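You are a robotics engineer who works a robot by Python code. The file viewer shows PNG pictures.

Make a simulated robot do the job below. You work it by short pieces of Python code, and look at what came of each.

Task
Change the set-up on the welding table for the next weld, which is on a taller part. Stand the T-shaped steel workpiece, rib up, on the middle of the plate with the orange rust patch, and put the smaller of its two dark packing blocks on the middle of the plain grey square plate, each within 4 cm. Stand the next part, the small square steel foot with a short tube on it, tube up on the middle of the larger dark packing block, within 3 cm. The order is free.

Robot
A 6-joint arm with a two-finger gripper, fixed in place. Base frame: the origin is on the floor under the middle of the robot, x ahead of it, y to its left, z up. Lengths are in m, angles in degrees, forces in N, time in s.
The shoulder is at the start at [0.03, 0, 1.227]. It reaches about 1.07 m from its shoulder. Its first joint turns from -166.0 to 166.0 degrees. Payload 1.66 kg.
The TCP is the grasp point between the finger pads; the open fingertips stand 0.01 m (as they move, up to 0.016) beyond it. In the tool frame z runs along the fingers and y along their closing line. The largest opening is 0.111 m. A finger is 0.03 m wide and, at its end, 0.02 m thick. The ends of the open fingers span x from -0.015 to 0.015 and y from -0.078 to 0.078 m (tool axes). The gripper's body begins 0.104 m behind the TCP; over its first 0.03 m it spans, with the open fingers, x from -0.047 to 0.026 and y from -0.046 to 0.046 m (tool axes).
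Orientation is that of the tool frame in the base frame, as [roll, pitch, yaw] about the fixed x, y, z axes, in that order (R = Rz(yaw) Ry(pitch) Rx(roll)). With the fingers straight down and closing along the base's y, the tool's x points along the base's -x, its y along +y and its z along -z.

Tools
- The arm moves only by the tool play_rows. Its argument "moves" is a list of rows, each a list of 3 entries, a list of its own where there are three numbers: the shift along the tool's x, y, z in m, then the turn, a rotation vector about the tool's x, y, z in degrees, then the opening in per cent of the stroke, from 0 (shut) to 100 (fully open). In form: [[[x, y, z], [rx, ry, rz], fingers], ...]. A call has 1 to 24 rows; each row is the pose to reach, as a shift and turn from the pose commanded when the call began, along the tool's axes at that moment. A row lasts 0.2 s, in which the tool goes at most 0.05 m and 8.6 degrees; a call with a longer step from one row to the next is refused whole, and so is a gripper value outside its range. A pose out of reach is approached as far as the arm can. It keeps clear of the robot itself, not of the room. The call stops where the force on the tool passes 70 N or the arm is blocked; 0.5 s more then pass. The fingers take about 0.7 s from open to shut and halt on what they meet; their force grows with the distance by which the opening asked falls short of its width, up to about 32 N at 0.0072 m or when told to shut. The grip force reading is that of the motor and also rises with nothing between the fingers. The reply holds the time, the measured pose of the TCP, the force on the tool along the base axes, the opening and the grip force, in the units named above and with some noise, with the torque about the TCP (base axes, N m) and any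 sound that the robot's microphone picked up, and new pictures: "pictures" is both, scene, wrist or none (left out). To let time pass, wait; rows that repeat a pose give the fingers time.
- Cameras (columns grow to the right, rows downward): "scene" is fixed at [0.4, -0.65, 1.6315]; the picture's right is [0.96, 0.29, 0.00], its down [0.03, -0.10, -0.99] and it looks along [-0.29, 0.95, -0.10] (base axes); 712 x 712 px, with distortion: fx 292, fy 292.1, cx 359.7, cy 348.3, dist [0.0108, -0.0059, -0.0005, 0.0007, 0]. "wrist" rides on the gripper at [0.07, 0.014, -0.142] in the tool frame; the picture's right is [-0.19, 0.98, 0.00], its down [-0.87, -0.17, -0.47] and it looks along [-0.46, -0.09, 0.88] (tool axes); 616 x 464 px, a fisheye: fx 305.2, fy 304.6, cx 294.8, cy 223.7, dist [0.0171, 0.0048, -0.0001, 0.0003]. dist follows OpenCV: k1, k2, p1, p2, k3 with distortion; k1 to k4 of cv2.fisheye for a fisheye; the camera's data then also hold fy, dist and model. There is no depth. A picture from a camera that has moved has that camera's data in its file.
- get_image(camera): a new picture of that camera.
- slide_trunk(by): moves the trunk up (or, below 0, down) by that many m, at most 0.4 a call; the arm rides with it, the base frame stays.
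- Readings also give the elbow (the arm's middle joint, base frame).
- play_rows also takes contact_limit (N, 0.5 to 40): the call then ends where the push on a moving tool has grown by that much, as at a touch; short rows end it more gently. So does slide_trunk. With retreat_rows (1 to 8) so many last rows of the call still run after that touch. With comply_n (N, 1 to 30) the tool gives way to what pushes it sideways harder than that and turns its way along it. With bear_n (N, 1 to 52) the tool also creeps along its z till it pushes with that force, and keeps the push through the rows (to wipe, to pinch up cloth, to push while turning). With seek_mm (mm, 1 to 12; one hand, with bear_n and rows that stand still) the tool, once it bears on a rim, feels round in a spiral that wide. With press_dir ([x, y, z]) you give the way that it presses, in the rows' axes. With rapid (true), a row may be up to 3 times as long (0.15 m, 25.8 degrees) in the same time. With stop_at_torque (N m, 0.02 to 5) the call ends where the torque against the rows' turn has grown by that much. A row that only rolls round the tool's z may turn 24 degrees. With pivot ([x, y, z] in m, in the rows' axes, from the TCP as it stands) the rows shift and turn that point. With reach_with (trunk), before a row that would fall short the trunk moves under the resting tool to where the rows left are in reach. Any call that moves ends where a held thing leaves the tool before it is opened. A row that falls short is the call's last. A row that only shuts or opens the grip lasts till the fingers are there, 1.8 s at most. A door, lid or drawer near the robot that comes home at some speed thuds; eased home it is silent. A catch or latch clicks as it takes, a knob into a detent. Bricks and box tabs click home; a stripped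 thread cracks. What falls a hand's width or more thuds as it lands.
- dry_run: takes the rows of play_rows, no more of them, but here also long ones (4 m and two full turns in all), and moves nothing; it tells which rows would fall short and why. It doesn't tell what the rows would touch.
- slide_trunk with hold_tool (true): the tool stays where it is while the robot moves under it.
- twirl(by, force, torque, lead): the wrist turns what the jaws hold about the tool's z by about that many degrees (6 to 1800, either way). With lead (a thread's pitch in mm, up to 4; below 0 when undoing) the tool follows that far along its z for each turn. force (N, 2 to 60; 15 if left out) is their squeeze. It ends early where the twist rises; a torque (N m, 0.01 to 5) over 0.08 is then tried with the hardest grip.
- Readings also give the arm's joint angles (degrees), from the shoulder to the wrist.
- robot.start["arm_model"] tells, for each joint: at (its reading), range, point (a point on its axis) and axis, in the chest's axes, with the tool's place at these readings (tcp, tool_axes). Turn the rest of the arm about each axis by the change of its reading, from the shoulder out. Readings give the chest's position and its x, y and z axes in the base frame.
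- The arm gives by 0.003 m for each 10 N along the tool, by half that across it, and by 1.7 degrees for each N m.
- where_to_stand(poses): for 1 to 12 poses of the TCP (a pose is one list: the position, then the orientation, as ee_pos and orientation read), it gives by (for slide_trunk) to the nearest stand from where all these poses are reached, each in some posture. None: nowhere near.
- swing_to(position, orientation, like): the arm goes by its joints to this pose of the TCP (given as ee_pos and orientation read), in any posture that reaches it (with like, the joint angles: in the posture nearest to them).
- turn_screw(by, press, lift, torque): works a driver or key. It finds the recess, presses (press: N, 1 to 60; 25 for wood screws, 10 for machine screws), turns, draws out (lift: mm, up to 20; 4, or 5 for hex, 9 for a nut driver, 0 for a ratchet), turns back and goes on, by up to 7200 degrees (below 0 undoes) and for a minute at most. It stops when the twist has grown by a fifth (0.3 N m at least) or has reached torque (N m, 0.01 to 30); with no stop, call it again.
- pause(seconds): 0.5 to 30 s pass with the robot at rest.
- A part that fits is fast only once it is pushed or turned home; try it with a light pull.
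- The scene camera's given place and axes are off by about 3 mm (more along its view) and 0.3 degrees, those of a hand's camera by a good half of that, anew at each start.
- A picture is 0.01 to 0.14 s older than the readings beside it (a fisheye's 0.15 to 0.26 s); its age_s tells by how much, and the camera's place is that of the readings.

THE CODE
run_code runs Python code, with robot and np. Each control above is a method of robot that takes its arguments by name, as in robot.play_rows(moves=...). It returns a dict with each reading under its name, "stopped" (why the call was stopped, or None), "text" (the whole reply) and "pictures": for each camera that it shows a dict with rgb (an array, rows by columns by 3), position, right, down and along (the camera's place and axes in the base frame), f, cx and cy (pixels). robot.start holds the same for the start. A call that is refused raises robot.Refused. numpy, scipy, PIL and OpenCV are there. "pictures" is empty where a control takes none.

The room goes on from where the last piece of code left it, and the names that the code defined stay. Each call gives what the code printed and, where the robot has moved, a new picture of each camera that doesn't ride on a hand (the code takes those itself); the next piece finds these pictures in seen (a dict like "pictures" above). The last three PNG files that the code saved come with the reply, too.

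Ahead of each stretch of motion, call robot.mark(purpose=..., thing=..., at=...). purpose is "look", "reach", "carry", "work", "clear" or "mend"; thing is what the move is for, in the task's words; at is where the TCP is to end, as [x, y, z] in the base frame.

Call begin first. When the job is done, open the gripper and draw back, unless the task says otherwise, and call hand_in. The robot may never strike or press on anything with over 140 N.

Request:
begin()

```text
The code runs in /workdir/runs/start0.
time_s: 0.0
ee_pos: [0.3122, 0.1964, 1.2444]
orientation: [-180.0, -0.1, 179.9]
ft_force: [1.9, 0.2, -0.2]
wrist_torque: [0.01, 0.0, 0.0]
finger_gap: 0.1109
grip_force: 0.1
joint angles: [-34.9, -13.6, 0.0, 106.4, 0.0, 90.0, 34.9]
elbow: [-0.042, -0.0491, 1.5899]
trunk travel left (down, up): [-0.225, 0.365]
chest position: [-0.0003, 0.0003, 1.2288]
chest axes: [[1.0, 0.0004, 0.0], [-0.0004, 1.0, 0.0], [0.0, 0.0, 1.0]]
at 0 s; pictures: scene
```

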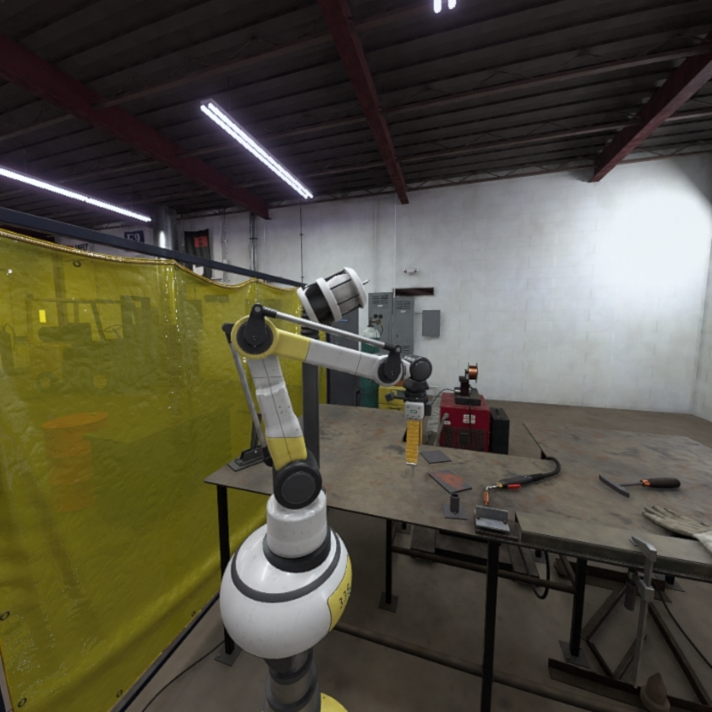

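```python
from PIL import Image
import cv2
s=robot.get_image(camera='scene'); w=robot.get_image(camera='wrist')
print(s.keys()); 
S0=s['pictures']['scene']; W0=w['pictures']['wrist']
print({k:v for k,v in S0.items() if k!='rgb'});print({k:v for k,v in W0.items() if k!='rgb'})
print({k:v for k,v in robot.start.items() if k!='pictures'})
Image.fromarray(S0['rgb']).crop((400,430,580,560)).resize((1260,910),Image.BICUBIC).save('a.png')
Image.fromarray(W0['rgb']).resize((1232,928),Image.BICUBIC).save('b.png')
```

```text
dict_keys(['stopped', 'text', 'taken', 'pictures'])
{'position': array([ 0.4   , -0.65  ,  1.6315]), 'right': array([0.956 , 0.2933, 0.    ]), 'down': array([ 0.0292, -0.095 , -0.995 ]), 'along': array([-0.2918,  0.9513, -0.0994]), 'f': 292.0, 'cx': 359.7, 'cy': 348.3, 'fy': 292.1, 'dist': array([ 0.0108, -0.0059, -0.0005,  0.0007,  0.    ]), 'model': 'radial', 'age_s': 0.042}
{'position': array([0.2418, 0.2098, 1.3866]), 'right': array([ 1.89e-01,  9.82e-01, -3.00e-04]), 'down': array([ 0.8664, -0.1666,  0.4708]), 'along': array([ 0.4622, -0.0892, -0.8822]), 'f': 305.2, 'cx': 294.8, 'cy': 223.7, 'fy': 304.6, 'dist': array([ 0.0171,  0.0048, -0.0001,  0.0003]), 'model': 'fisheye', 'age_s': 0.2}
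{'stopped': None, 'text': 'time_s: 0.0\nee_pos: [0.3122, 0.1964, 1.2444]\norientation: [-180.0, -0.1, 179.9]\nft_force: [1.9, 0.2, -0.2]\nwrist_torque: [0.01, 0.0, 0.0]\nfinger_gap: 0.1109\ngrip_force: 0.1\njoint angles: [-34.9, -13.6, 0.0, 106.4, 0.0, 90.0, 34.9]\nelbow: [-0.042, -0.0491, 1.5899]\ntrunk travel left (down, up): [-0.225, 0.365]\nchest position: [-0.0003, 0.0003, 1.2288]\nchest axes: [[1.0, 0.0004, 0.0], [-0.0004, 1.0, 0.0], [0.0, 0.0, 1.0]]', 'time_s': 0.0, 'ee_pos': [0.3122, 0.1964, 1.2444], 'orientation': [-180.0, -0.1, 179.9], 'ft_force': [1.9, 0.2, -0.2], 'wrist_torque': [0.01, 0.0, 0.0], 'finger_gap': 0.1109, 'grip_force': 0.1, 'joint angles': [-34.9, -13.6, 0.0, 106.4, 0.0, 90.0, 34.9], 'elbow': [-0.042, -0.0491, 1.5899], 'trunk travel left (down, up)': [-0.225, 0.365], 'chest position': [-0.0003, 0.0003, 1.2288], 'chest axes': [[1.0, 0.0004, 0.0], [-0.0004, 1.0, 0.0], [0.0, 0.0, 1.0]], 'arm_model': {'at': [-34.9, -13.57, 0.0, 106.37, 0.0, 90.0, 34.88], 'range': [[-164.0, 164.0], [-52.0, 84.0], [0.0, 0.0], [28.0, 167.0], [-164.0, 164.0], [-115.0, 115.0], [-172.0, 172.0]], 'point': [[0.03, 0.0, -0.1675], [0.03, 0.0, 0.0], [0.0084, -0.0151, 0.1092], [-0.042, -0.0503, 0.3639], [0.2299, 0.1395, 0.2665], [0.3119, 0.1967, 0.2665], [0.3119, 0.1967, 0.2015]], 'axis': [[0.0, 0.0, -1.0], [0.0, 0.0, 0.0], [0.0, 0.0, 0.0], [0.0, 0.0, 0.0], [0.8201, 0.5722, 0.0], [-0.5722, 0.8201, -0.0001], [0.0, 0.0, -1.0]], 'slides': [False, False, False, False, False, False, False], 'tcp': [0.3119, 0.1967, 0.0167], 'tool_axes': [[-1.0, -0.0004, 0.0], [-0.0004, 1.0, 0.0], [0.0, 0.0, -1.0]]}}
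at 0 s; pictures: a.png, b.png
```

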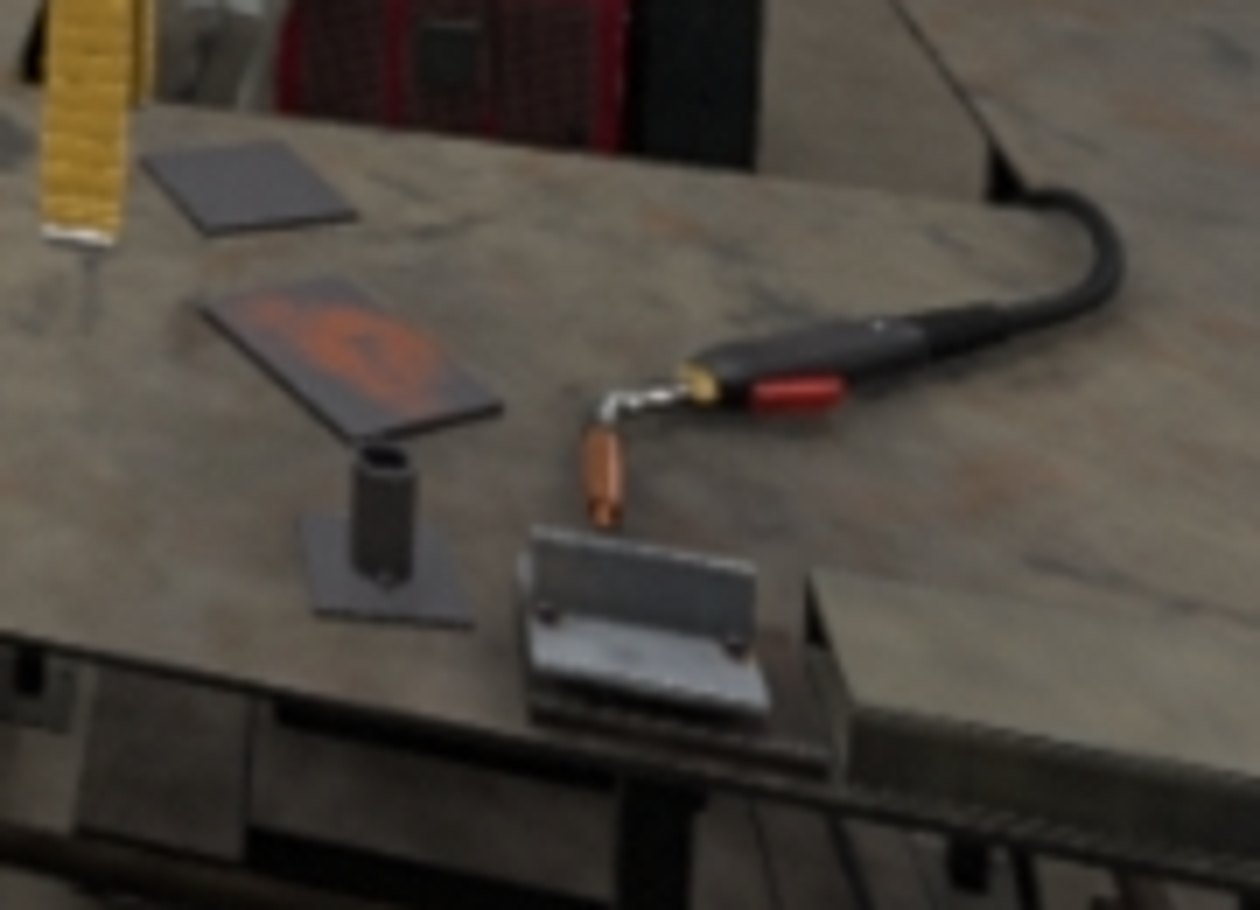

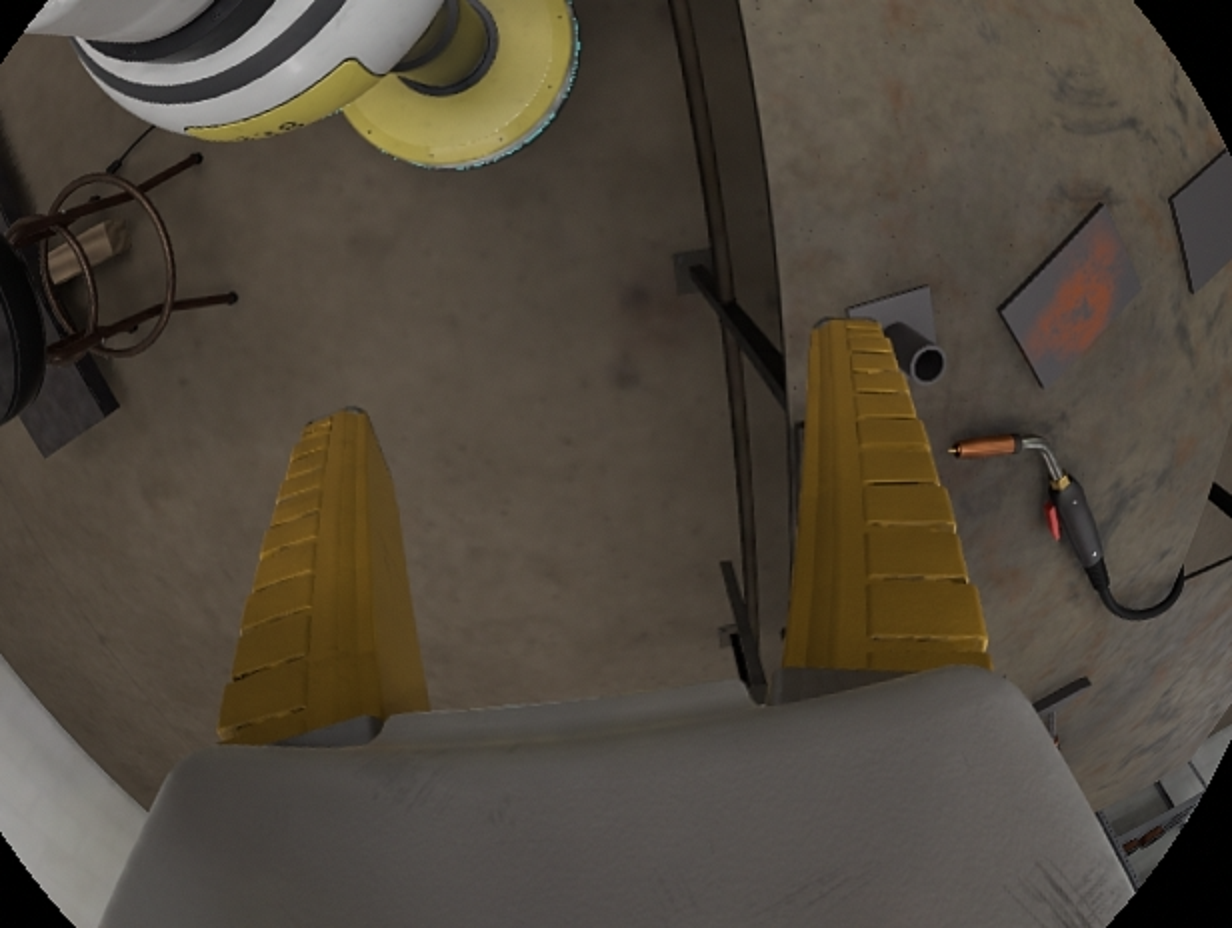

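```python
from scipy.spatial.transform import Rotation as Rot
def avg(cam,n=8):
    ps=[robot.get_image(camera=cam)['pictures'][cam] for _ in range(n)]
    P=dict(ps[-1]); P['rgb']=np.mean([p['rgb'].astype(float) for p in ps],0)
    for k in ['position','right','down','along']: P[k]=np.mean([p[k] for p in ps],0)
    return P
def Rc(P): return np.array([P['right'],P['down'],P['along']]).T
def K(P): return np.array([[P['f'],0,P['cx']],[0,P['fy'],P['cy']],[0,0,1.]])
def ray(P,uv):
    a=np.array(uv,float).reshape(1,1,2)
    if P['model']=='fisheye': x=cv2.fisheye.undistortPoints(a,K(P),np.array(P['dist'],float))
    else: x=cv2.undistortPoints(a,K(P),np.array(P['dist'],float))
    d=Rc(P)@np.array([*x.ravel(),1]); return d/np.linalg.norm(d)
def proj(P,X):
    X=np.atleast_2d(np.array(X,float)); c=(X-P['position'])@Rc(P)
    if P['model']=='fisheye':
        r=np.hypot(c[:,0],c[:,1])+1e-12; th=np.arctan2(r,c[:,2]); k=P['dist']
        td=th*(1+k[0]*th**2+k[1]*th**4+k[2]*th**6+k[3]*th**8)
        return np.stack([P['f']*td*c[:,0]/r+P['cx'],P['fy']*td*c[:,1]/r+P['cy']],1)
    return cv2.projectPoints(c.reshape(-1,1,3),np.zeros(3),np.zeros(3),K(P),np.array(P['dist'],float))[0].reshape(-1,2)
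def onz(P,uv,z):
    d=ray(P,uv); return P['position']+d*(z-P['position'][2])/d[2]
def tri(*obs):
    A=np.zeros((3,3));b=np.zeros(3)
    for P,uv in obs:
        d=ray(P,uv);M=np.eye(3)-np.outer(d,d);A+=M;b+=M@P['position']
    X=np.linalg.solve(A,b)
    return X.round(4),[ (proj(P,X)[0]-uv).round(1) for P,uv in obs]
def crop(P,box,sc,name,gain=1,gam=1,pts=None):
    x0,y0,x1,y1=box
    im=np.clip(255*(np.clip(P['rgb'][y0:y1,x0:x1]*gain/255.,0,1))**gam,0,255).astype(np.uint8)
    im=cv2.resize(im,None,fx=sc,fy=sc,interpolation=cv2.INTER_CUBIC)
    st=10 if sc>=5 else 20 if sc>=3 else 50
    for x in range((x0//st+1)*st,x1,st):
        u=int((x-x0+.5)*sc); cv2.line(im,(u,0),(u,8),(255,255,0),1); cv2.putText(im,str(x),(u-12,20),0,.4,(255,255,0),1)
    for y in range((y0//st+1)*st,y1,st):
        u=int((y-y0+.5)*sc); cv2.line(im,(0,u),(8,u),(255,255,0),1); cv2.putText(im,str(y),(10,u+4),0,.4,(255,255,0),1)
    if pts is not None:
        for p in proj(P,pts): cv2.circle(im,(int((p[0]-x0+.5)*sc),int((p[1]-y0+.5)*sc)),2,(0,255,0),-1)
    Image.fromarray(im).save(name)
S0=avg('scene',16);W0=avg('wrist',8)
crop(S0,(435,485,535,550),12,'a.png',1.5,.8)
crop(W0,(400,60,616,260),5,'b.png',1.3,.8)
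sa=lambda x,y:(400+x/7-.5,430+y/7-.5); wb=lambda x,y:(x/2-.5,y/2-.5)
for n,a,b in [('rustA',(198,305),(1101,204)),('rustB',(350,438),(1000,310)),('rustC',(502,403),(1043,387)),('tube',(383,457),(928,364)),('tip',(606,522),(950,451)),('greyA',(140,158),(1171,200)),('greyB',(206,233),(1193,292)),('foot',(300,515),(929,287))]:
    print(n,tri((S0,sa(*a)),(W0,wb(*b))))
```

```text
rustA (array([0.3225, 0.6737, 0.9233]), [array([-0.1,  0. ]), array([0.1, 0.2])])
rustB (array([0.4179, 0.5535, 0.9194]), [array([-0.2,  0.1]), array([0.3, 0.5])])
rustC (array([0.5058, 0.6195, 0.9183]), [array([-0.3,  0.3]), array([0.5, 0.7])])
tube (array([0.4333, 0.4427, 0.9774]), [array([-0.2,  0.1]), array([0.3, 0.5])])
tip (array([0.552 , 0.5036, 0.9256]), [array([-0.1,  0.1]), array([0.1, 0.2])])
greyA (array([0.2927, 0.6268, 1.0446]), [array([ 1.2, -0.7]), array([-2.1, -3.7])])
greyB (array([0.3496, 0.6505, 1.0219]), [array([ 5.1, -7.1]), array([-16.8, -16.8])])
foot (array([0.3911, 0.4786, 0.9134]), [array([-0.3,  0.1]), array([0.4, 0.7])])
at 0 s; pictures: a.png, b.png
```

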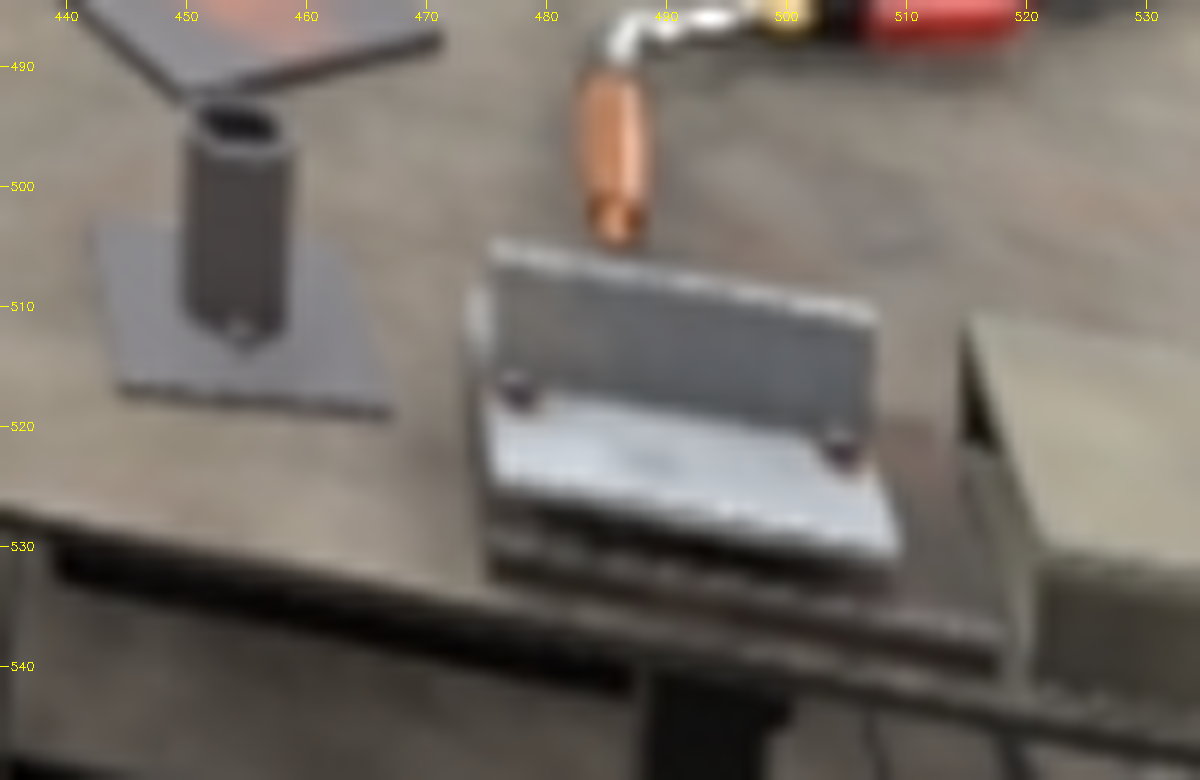

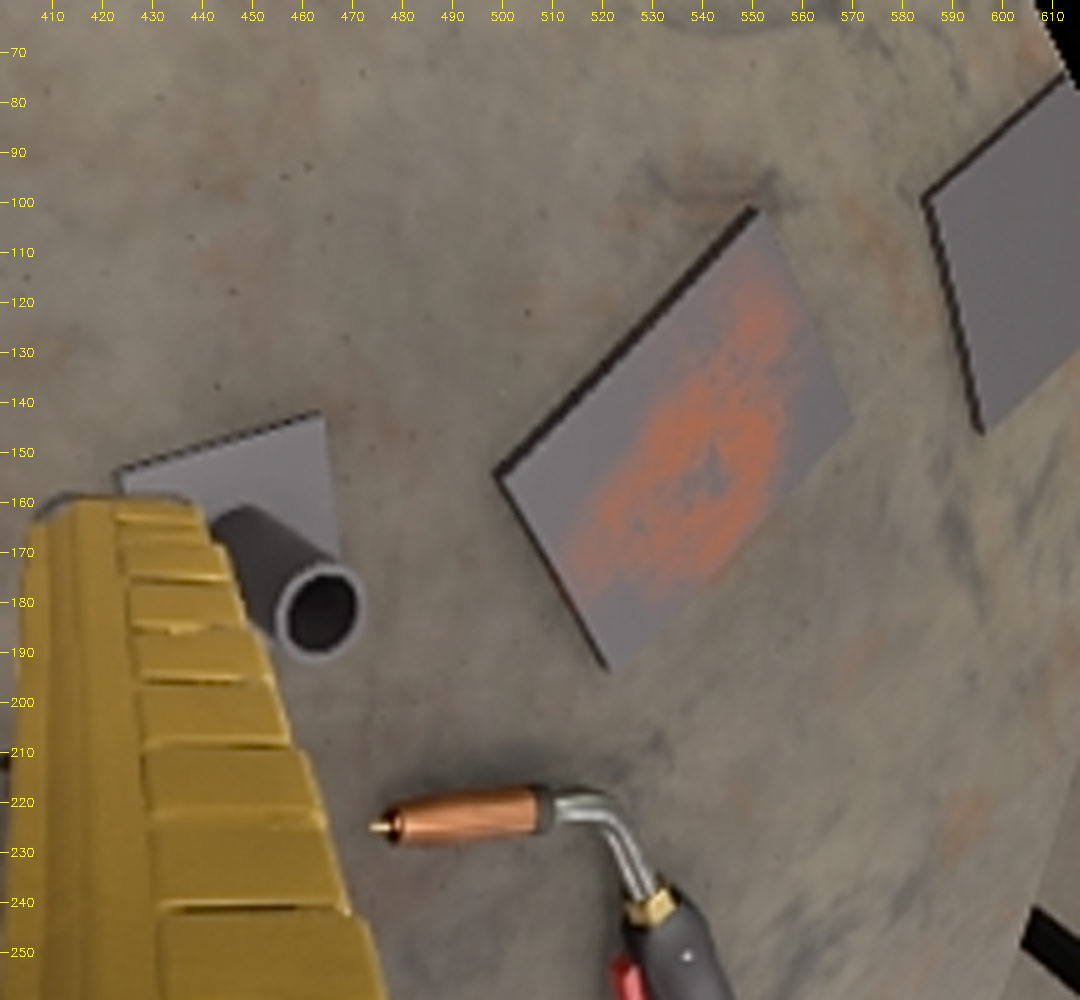

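```python
sc_=lambda x,y:(435+x/12-.5,485+y/12-.5); wc=lambda x,y:(400+x/5-.5,60+y/5-.5)
print(tri((S0,sa(206,233)),(W0,wb(1171,200))), tri((S0,sa(358,213)),(W0,wb(1193,292))))
print(tri((S0,sc_(120,385)),(W0,wc(116,472))))
for z in (0.912,):
  for n,p in [('bigFL',(490,582)),('bigFR',(1000,675))]: print(n,onz(S0,sc_(*p),z))
for z in (0.92,0.93,0.94):
  for n,p in [('bigtopFL',(490,548)),('bigtopFR',(1003,638)),('bigtopBR',(955,425))]: print(n,onz(S0,sc_(*p),z))
for z in (0.94,0.95,0.96):
  for n,p in [('TFL',(497,480)),('TFR',(900,553)),('TBL',(470,285)),('ribL',(493,385)),('ribR',(870,455))]: print(n,onz(S0,sc_(*p),z))
for z in (0.98,0.99,1.0):
  for n,p in [('ribL',(492,248)),('ribR',(876,313))]: print(n,onz(S0,sc_(*p),z))
for p in [(140,158),(206,233),(358,213),(282,141)]: print('grey',onz(S0,sa(*p),0.917))
for p in [(198,305),(350,438),(502,403),(340,276)]: print('rust',onz(S0,sa(*p),0.919))
crop(S0,(465,495,535,550),16,'a.png',2.2,.9)
```

```text
(array([0.32  , 0.7955, 0.913 ]), [array([-0.,  0.]), array([0.1, 0.1])]) (array([0.4232, 0.8516, 0.9156]), [array([-0.2,  0.2]), array([0.4, 0.5])])
(array([0.4005, 0.3972, 0.9149]), [array([-0.3,  0.1]), array([0.3, 0.6])])
bigFL [0.50230575 0.34762469 0.912     ]
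bigFR [0.63160339 0.3514324  0.912     ]
bigtopFL [0.50226666 0.35065221 0.92      ]
bigtopFR [0.6327586  0.35544772 0.92      ]
bigtopBR [0.63800995 0.44595246 0.92      ]
bigtopFL [0.50082932 0.33658823 0.93      ]
bigtopFR [0.62948722 0.34131634 0.93      ]
bigtopBR [0.63466477 0.43054905 0.93      ]
bigtopFL [0.49939198 0.32252425 0.94      ]
bigtopFR [0.62621584 0.32718496 0.94      ]
bigtopBR [0.63131958 0.41514564 0.94      ]
TFL [0.50349758 0.35168902 0.94      ]
TFR [0.60626454 0.3537331  0.94      ]
TBL [0.50289596 0.44072466 0.94      ]
ribL [0.50577565 0.3940341  0.94      ]
ribR [0.60563802 0.39409286 0.94      ]
TFL [0.50200087 0.33720328 0.95      ]
TFR [0.60328168 0.3392178  0.95      ]
TBL [0.50140795 0.42495135 0.95      ]
ribL [0.50424599 0.37893599 0.95      ]
ribR [0.60266422 0.37899391 0.95      ]
TFL [0.50050416 0.32271754 0.96      ]
TFR [0.60029882 0.3247025  0.96      ]
TBL [0.49991994 0.40917803 0.96      ]
ribL [0.50271634 0.36383789 0.96      ]
ribR [0.59969042 0.36389495 0.96      ]
ribL [0.5044073  0.39756128 0.98      ]
ribR [0.60623485 0.39870831 0.98      ]
ribL [0.50280473 0.38148205 0.99      ]
ribR [0.60306931 0.38261149 0.99      ]
ribL [0.50120217 0.36540283 1.        ]
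ribR [0.59990377 0.36651466 1.        ]
grey [0.26405745 0.89383436 0.917     ]
grey [0.32061535 0.78781345 0.917     ]
grey [0.42421552 0.85118138 0.917     ]
grey [0.36762712 0.95687838 0.917     ]
rust [0.32234891 0.6820913  0.919     ]
rust [0.41874499 0.55533006 0.919     ]
rust [0.50698418 0.62063696 0.919     ]
rust [0.41214619 0.74949886 0.919     ]
at 0 s; pictures: a.png
```

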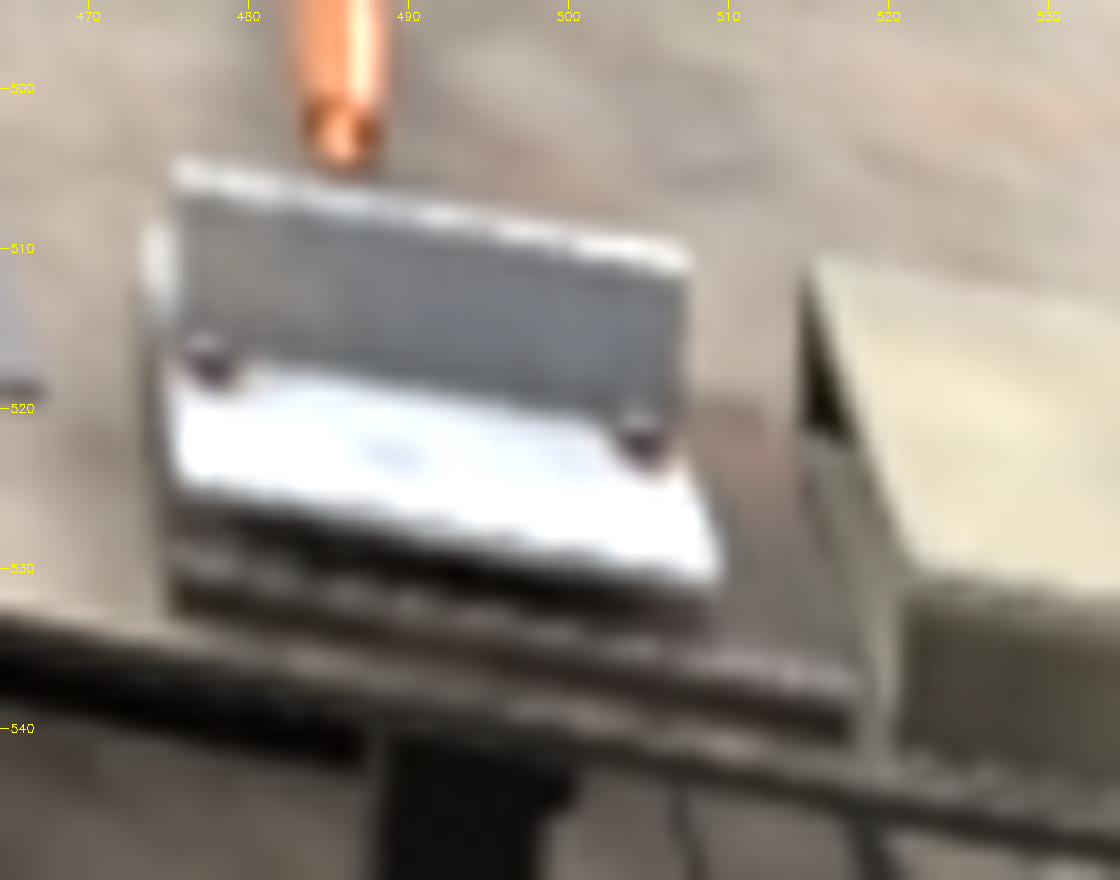

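```python
def Rtool(yaw=0,lean=0):
    # fingers down, closing along y at yaw 0; lean>0 points the fingers toward the yaw direction
    return Rot.from_euler('z',yaw,degrees=True)*Rot.from_euler('y',-lean,degrees=True)*Rot.from_matrix(np.diag([-1.,1,-1]))
def eul(R): return R.as_euler('xyz',degrees=True).round(2).tolist()
cmd={'p':np.array([0.3120,0.1966,1.2446]),'R':Rtool(),'g':100.}
def torows(poses):
    out=[]
    for p,R,g in poses:
        out.append([cmd['R'].inv().apply(np.array(p)-cmd['p']).round(5).tolist(),(cmd['R'].inv()*R).as_rotvec(degrees=True).round(3).tolist(),float(round(g,1))])
    return out
for p,y,l in [((.555,.395,.96),0,0),((.415,.652,.94),-53,0),((.415,.652,.94),37,0),((.415,.652,1.02),-53,0),((.415,.652,.94),127,0)]+[((.344,.872,z),70,l) for l in (0,20,25,30,35,40) for z in (.935,.99)]:
    print(p,y,l,robot.dry_run(moves=torows([(p,Rtool(y,l),50)]))['text'], '|', robot.where_to_stand(poses=[list(p)+eul(Rtool(y,l))])['text'])
```

```text
(0.555, 0.395, 0.96) 0 0 every row is in reach | by: 0.0
(0.415, 0.652, 0.94) -53 0 every row is in reach | by: 0.0
(0.415, 0.652, 0.94) 37 0 every row is in reach | by: 0.0
(0.415, 0.652, 1.02) -53 0 every row is in reach | by: 0.0
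(0.415, 0.652, 0.94) 127 0 every row is in reach | by: 0.0
(0.344, 0.872, 0.935) 70 0 would fall short: row 1 (row 1: joint 2 at its end (1 is at the shoulder); short by 0.125 m and 11.0 degrees; no clear posture reaches the last pose from here; with reach_with the robot looks for a place from which the rows are in reach) | by: None
(0.344, 0.872, 0.99) 70 0 would fall short: row 1 (row 1: joint 2 at its end (1 is at the shoulder); short by 0.121 m and 11.0 degrees; no clear posture reaches the last pose from here; with reach_with the robot looks for a place from which the rows are in reach) | by: None
(0.344, 0.872, 0.935) 70 20 would fall short: row 1 (row 1: joint 2 at its end (1 is at the shoulder); short by 0.044 m and 4.0 degrees; no clear posture reaches the last pose from here; it does with the tool turned by [28.0, -10.0, 0.0] degrees about the base axes; with reach_with the robot looks for a place from which the rows are in reach) | by: None
(0.344, 0.872, 0.99) 70 20 would fall short: row 1 (row 1: joint 2 at its end (1 is at the shoulder); short by 0.033 m and 3.0 degrees; no clear posture reaches the last pose from here; it does with the tool turned by [28.0, -10.0, 0.0] degrees about the base axes; with reach_with the robot looks for a place from which the rows are in reach) | by: None
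(0.344, 0.872, 0.935) 70 25 would fall short: row 1 (row 1: joint 2 at its end (1 is at the shoulder); short by 0.024 m and 2.0 degrees; no clear posture reaches the last pose from here; it does with the tool turned by [28.0, -10.0, 0.0] degrees about the base axes; with reach_with the robot looks for a place from which the rows are in reach) | by: None
(0.344, 0.872, 0.99) 70 25 would fall short: row 1 (row 1: joint 2 at its end (1 is at the shoulder); short by 0.01 m and 1.0 degrees; no clear posture reaches the last pose from here; it does with the tool turned by [28.0, -10.0, 0.0] degrees about the base axes; with reach_with the robot looks for a place from which the rows are in reach) | by: None
(0.344, 0.872, 0.935) 70 30 would fall short: row 1 (row 1: joint 2 at its end (1 is at the shoulder); short by 0.006 m and 0.0 degrees; the last pose is in reach with the trunk moved by -0.05 m; with reach_with the robot looks for a place from which the rows are in reach) | by: None
(0.344, 0.872, 0.99) 70 30 every row is in reach | by: None
(0.344, 0.872, 0.935) 70 35 every row is in reach | by: None
(0.344, 0.872, 0.99) 70 35 every row is in reach | by: None
(0.344, 0.872, 0.935) 70 40 every row is in reach | by: 0.0
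(0.344, 0.872, 0.99) 70 40 every row is in reach | by: 0.0
at 0 s; pictures: scene
```

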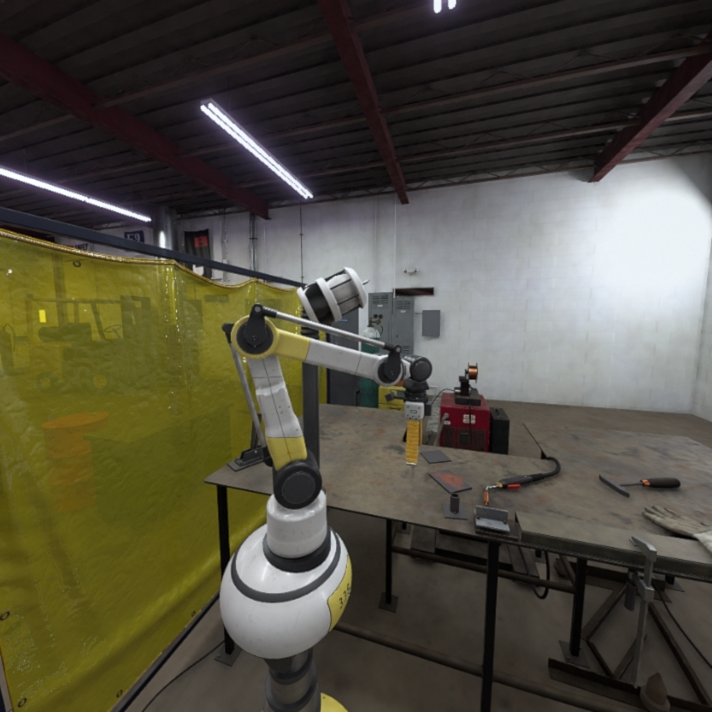

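```python
from scipy.spatial.transform import Slerp
from scipy.ndimage import gaussian_filter1d
def path(wps,vmax=.042,wmax=7.5,blend=.02,nmin=2):
    # wps: (p,R,g); rounded corners, eased ends
    W=[(cmd['p'],cmd['R'],cmd['g'])]+[(np.array(p,float),R,g) for p,R,g in wps]
    L=[max(np.linalg.norm(b[0]-a[0])/vmax,np.degrees((a[1].inv()*b[1]).magnitude())/wmax,1e-3) for a,b in zip(W,W[1:])]
    s=np.r_[0,np.cumsum(L)];N=600;u=np.linspace(0,s[-1],N)
    P=np.stack([np.interp(u,s,[w[0][i] for w in W]) for i in range(3)],1)
    rv=(W[0][1].inv()*Slerp(s,Rot.concatenate([w[1] for w in W]))(u)).as_rotvec()
    X=np.c_[P,rv,np.interp(u,s,[w[2] for w in W])]
    if len(W)>2:
        E=np.r_[2*X[0]-X[:0:-1],X,2*X[-1]-X[-2::-1]]
        X=gaussian_filter1d(E,max(blend/vmax/s[-1]*N,.1),axis=0)[N-1:2*N-1]
    n=max(nmin,int(np.ceil(s[-1]+1.6)))
    v=np.minimum(1,np.minimum(np.arange(n)+1,n-np.arange(n))*.4); t=np.cumsum(v)/v.sum()*s[-1]
    Y=np.stack([np.interp(t,u,X[:,i]) for i in range(7)],1)
    return [(y[:3],W[0][1]*Rot.from_rotvec(y[3:6]),float(np.clip(y[6],0,100))) for y in Y]
def play(poses,**kw):
    r=robot.play_rows(moves=torows(poses),**kw)
    if r['stopped']: cmd.update(p=np.array(r['ee_pos']),R=Rot.from_euler('xyz',r['orientation'],degrees=True),g=poses[-1][2])
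    else: cmd.update(p=np.array(poses[-1][0]),R=poses[-1][1],g=poses[-1][2])
    print(len(poses),'rows; stopped:',r['stopped']);print('\n'.join(l for l in r['text'].split('\n') if not l.startswith(('chest axes','elbow'))))
    return r
robot.mark(purpose='reach',thing='T-shaped steel workpiece',at=[.555,.395,.962])
r=play(path([((.545,.388,1.10),Rtool(),55),((.555,.395,1.045),Rtool(),50)]))
W1=avg('wrist',6)
crop(W1,(0,0,616,464),2,'a.png',1.2,.8)
```

```text
11 rows; stopped: None
time_s: 3.0
ee_pos: [0.5549, 0.3957, 1.0443]
orientation: [-180.0, 0.0, 179.9]
ft_force: [-0.1, 0.1, 0.0]
wrist_torque: [-0.02, -0.01, -0.01]
finger_gap: 0.0552
grip_force: 2.2
joint angles: [-37.0, 46.3, 0.0, 123.8, -0.1, 90.0, 37.0]
joints allow a turn about the tool's z of: [130.0, -210.0]
trunk travel left (down, up): [-0.225, 0.365]
chest position: [-0.0002, 0.0005, 1.2288]
at 3 s; pictures: scene, a.png
```

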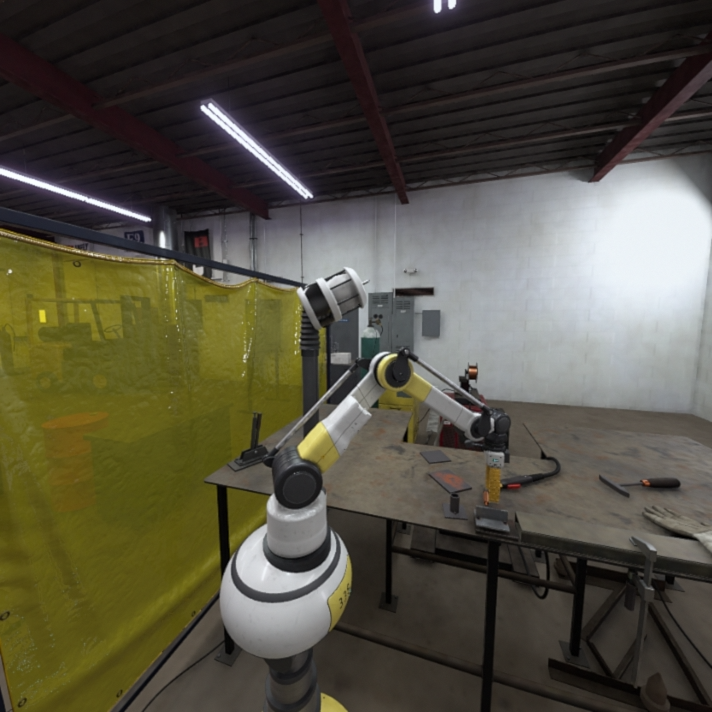

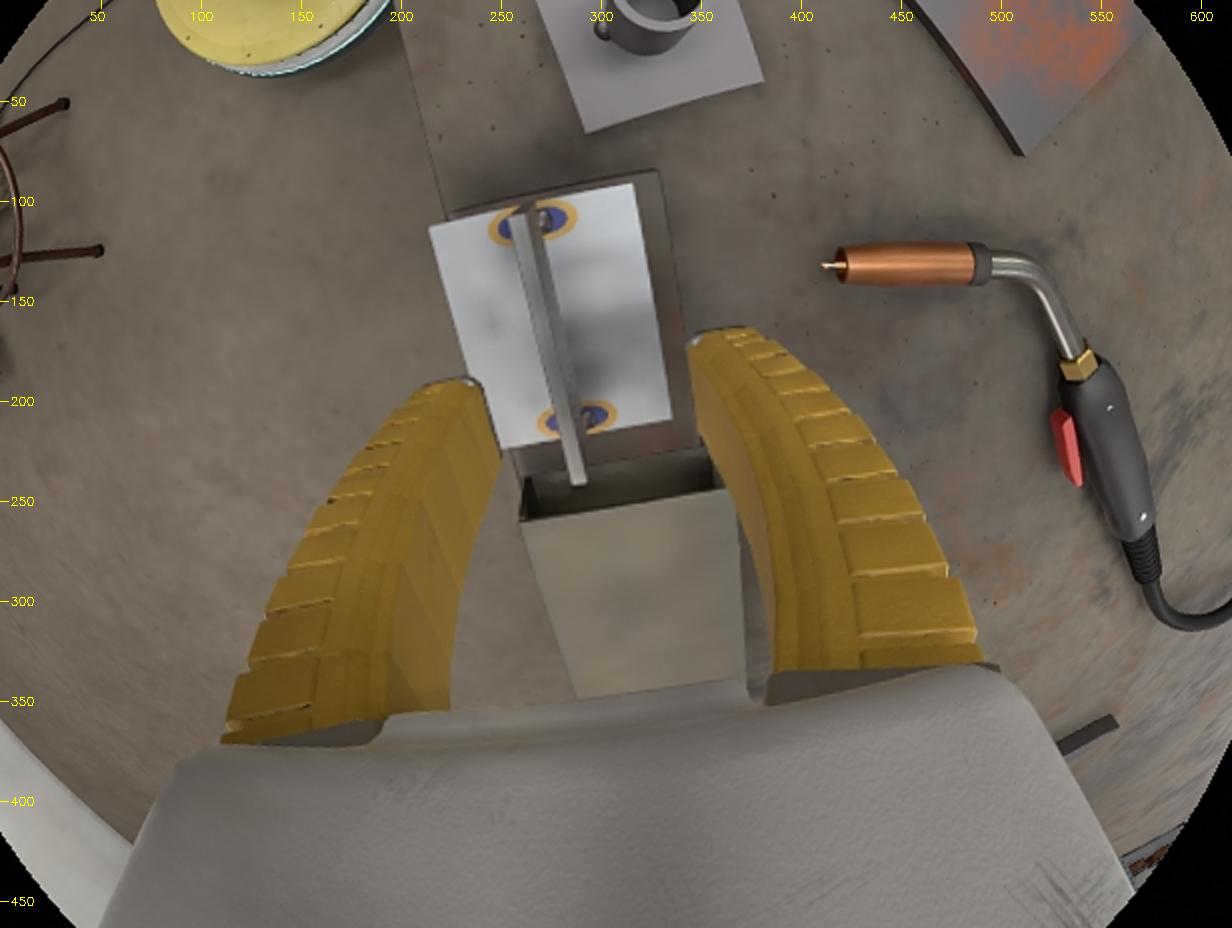

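```python
crop(W1,(200,70,380,260),6,'a.png',1.2,.8)
for n,a,b in [('TFL',(497,480),(429,228)),('TFR',(900,553),(500,449)),('TBL',(470,285),(632,184)),('ribL',(492,248),(517,217)),('ribR',(876,313),(579,485)),('bigBR',(955,425),(699,447)),('footFR',(392,408),(586,132)),('footBR',(335,240),(764,81))]:
    print(n,tri((S0,sc_(*a)),(W1,wb(*b))))
print('tip',tri((W0,wc(370,827)),(W1,wb(821,265))))
print('rustC',tri((W0,wc(611,670)),(W1,wb(1026,156))))
print('TBR',onz(W1,wb(672,419),.945))
```

```text
TFL (array([0.502 , 0.3424, 0.9464]), [array([-0.2, -0. ]), array([0.2, 0.6])])
TFR (array([0.6041, 0.3459, 0.9451]), [array([-0.2,  0. ]), array([0.2, 0.6])])
TBL (array([0.5011, 0.423 , 0.9513]), [array([-0., -0.]), array([0. , 0.2])])
ribL (array([0.5023, 0.3834, 0.9887]), [array([-0.2, -0. ]), array([0.2, 1. ])])
ribR (array([0.6028, 0.3834, 0.9892]), [array([-0.1,  0. ]), array([0.2, 0.6])])
bigBR (array([0.6339, 0.4366, 0.9246]), [array([-0.7,  0.3]), array([0.8, 2.4])])
footFR (array([0.4786, 0.4097, 0.9165]), [array([-0.3, -0.1]), array([0.1, 1.2])])
footBR (array([0.4664, 0.4886, 0.9168]), [array([-0., -0.]), array([0. , 0.2])])
tip (array([0.5496, 0.5008, 0.927 ]), [array([ 0.4, -0.2]), array([-0.7,  0.5])])
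rustC (array([0.5061, 0.622 , 0.9175]), [array([ 0.4, -0. ]), array([-0.9,  0. ])])
TBR [0.60329395 0.42383709 0.945     ]
at 3 s; pictures: a.png
```

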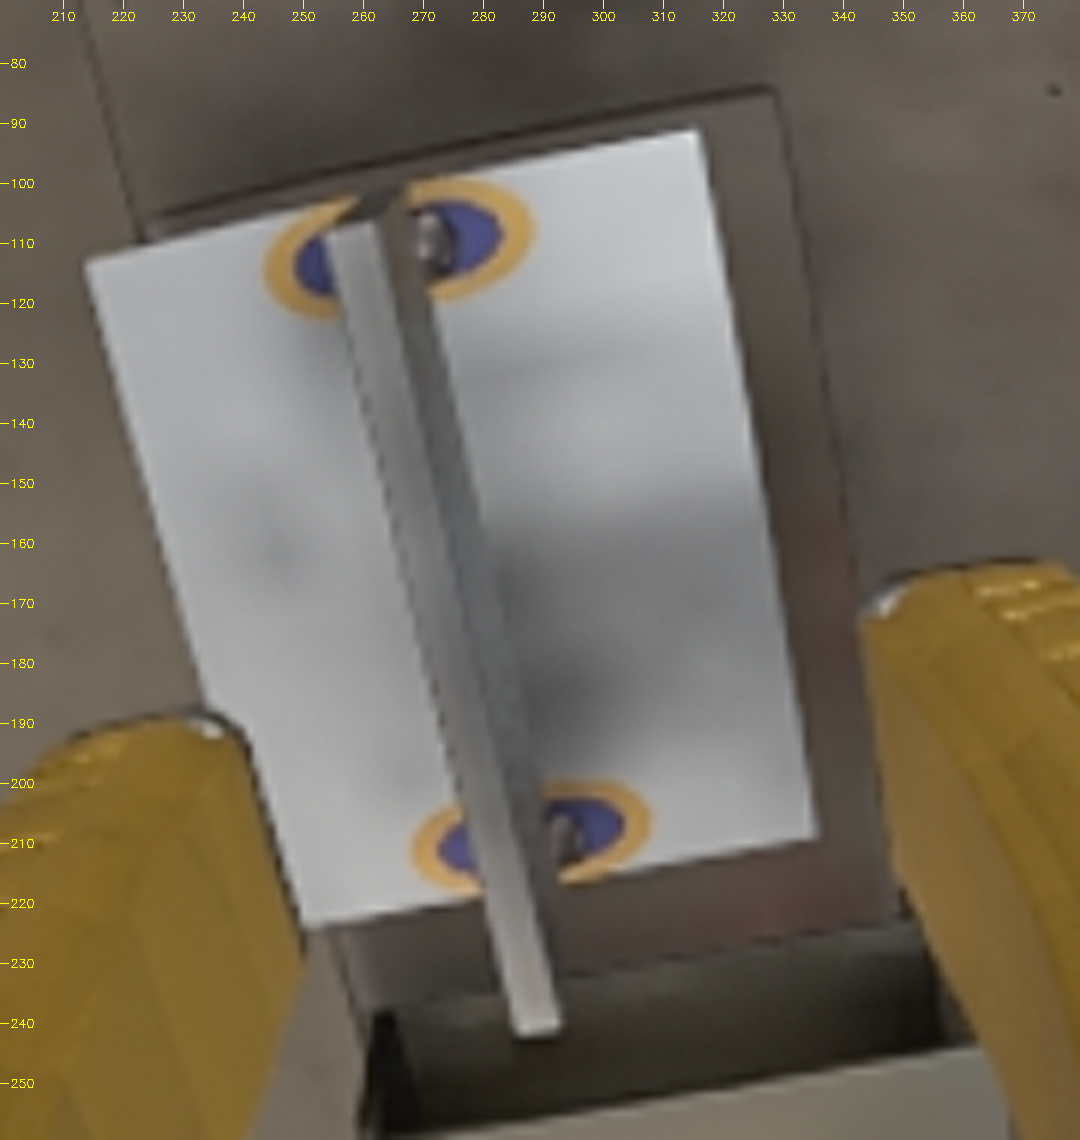

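```python
pT=np.array([.5525,.3835,.970])
robot.mark(purpose='reach',thing='T-shaped steel workpiece',at=pT.tolist())
ps=path([((.553,.3845,1.005),Rtool(),42),(pT,Rtool(),35)],vmax=.03,blend=.01)
r=play(ps+[(pT,Rtool(),0)])
W2=avg('wrist',4)
crop(W2,(0,0,616,464),2,'a.png',1.2,.8)
```

```text
6 rows; stopped: None
time_s: 4.9
ee_pos: [0.5532, 0.3841, 0.9688]
orientation: [180.0, 0.2, -180.0]
ft_force: [0.1, -0.1, 2.6]
wrist_torque: [0.01, -0.03, 0.01]
finger_gap: 0.0027
grip_force: 30.4
joint angles: [-36.3, 52.4, 0.0, 133.2, 0.0, 89.8, 36.3]
joints allow a turn about the tool's z of: [130.0, -200.0]
trunk travel left (down, up): [-0.225, 0.365]
chest position: [-0.0004, 0.0003, 1.2288]
at 5 s; pictures: scene, a.png
```

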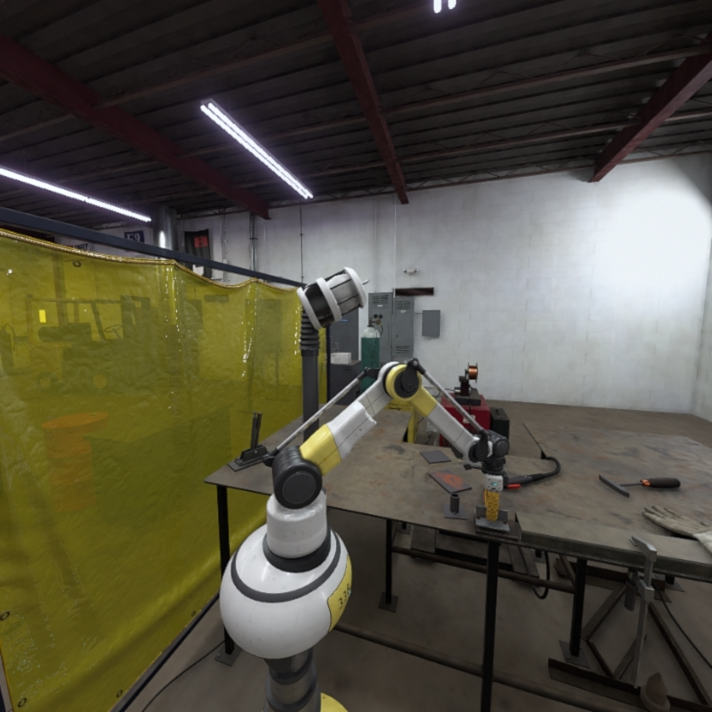

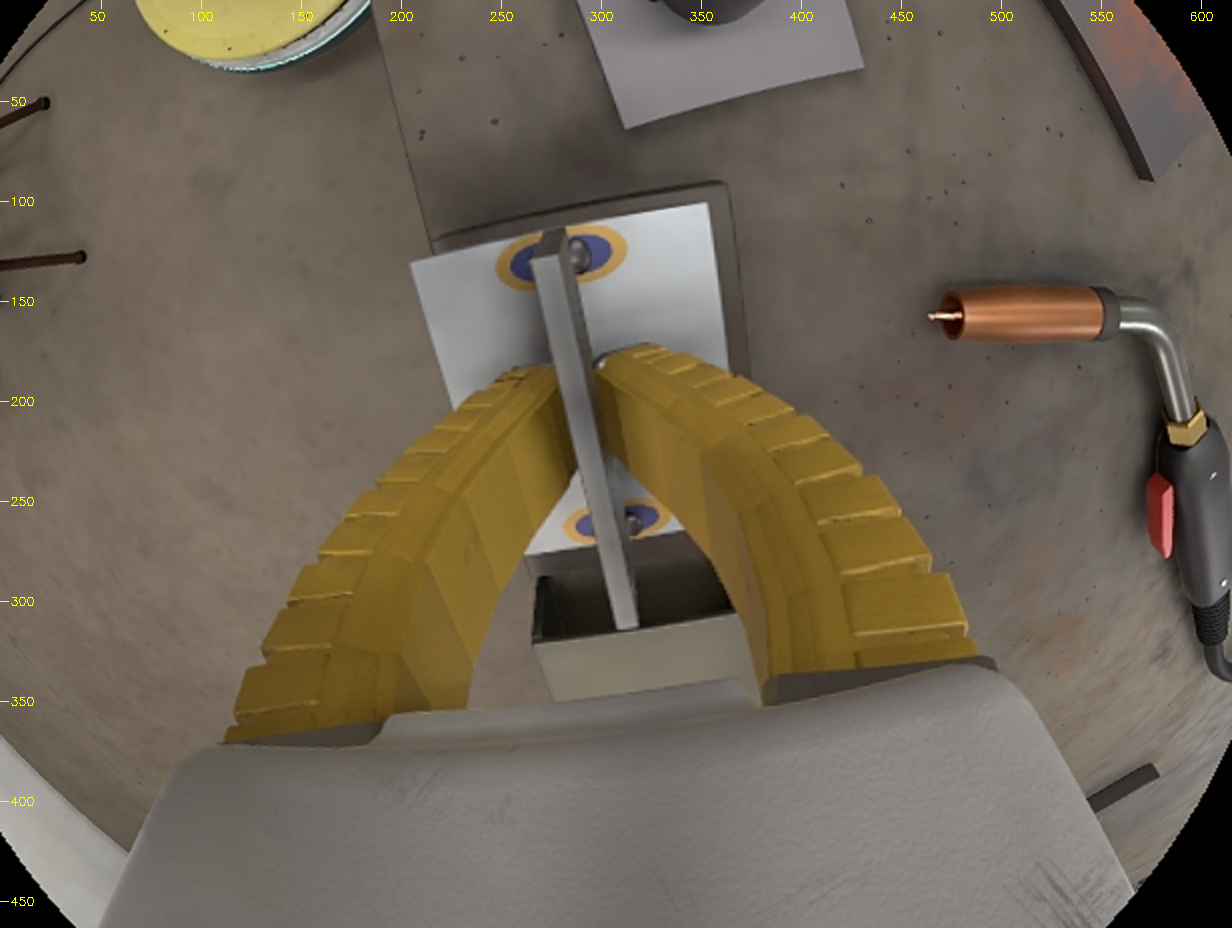

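```python
robot.mark(purpose='carry',thing='T-shaped steel workpiece',at=[.415,.652,.948])
ps=path([((.5525,.3835,1.05),Rtool(),0),((.415,.652,1.05),Rtool(-53),0),((.415,.652,.968),Rtool(-53),0)],vmax=.036,blend=.02)
d=robot.dry_run(moves=torows(ps))['text'];print(d)
assert d.startswith('every')
r=play(ps)
W3=avg('wrist',6);S3=avg('scene',16)
crop(W3,(0,0,616,464),2,'a.png',1.2,.8)
crop(S3,(415,445,535,550),9,'b.png',1.8,.8)
```

```text
every row is in reach
15 rows; stopped: None
time_s: 8.4
ee_pos: [0.4155, 0.6515, 0.9671]
orientation: [-179.8, -0.3, 127.0]
ft_force: [0.7, 0.0, -5.2]
wrist_torque: [0.0, 0.01, 0.01]
finger_gap: 0.0
grip_force: 30.1
joint angles: [-59.3, 67.7, 0.0, 116.1, 0.3, 90.0, 112.3]
joints allow a turn about the tool's z of: [60.0, -280.0]
trunk travel left (down, up): [-0.225, 0.365]
chest position: [0.0, 0.0008, 1.2288]
at 8 s; pictures: scene, a.png, b.png
```

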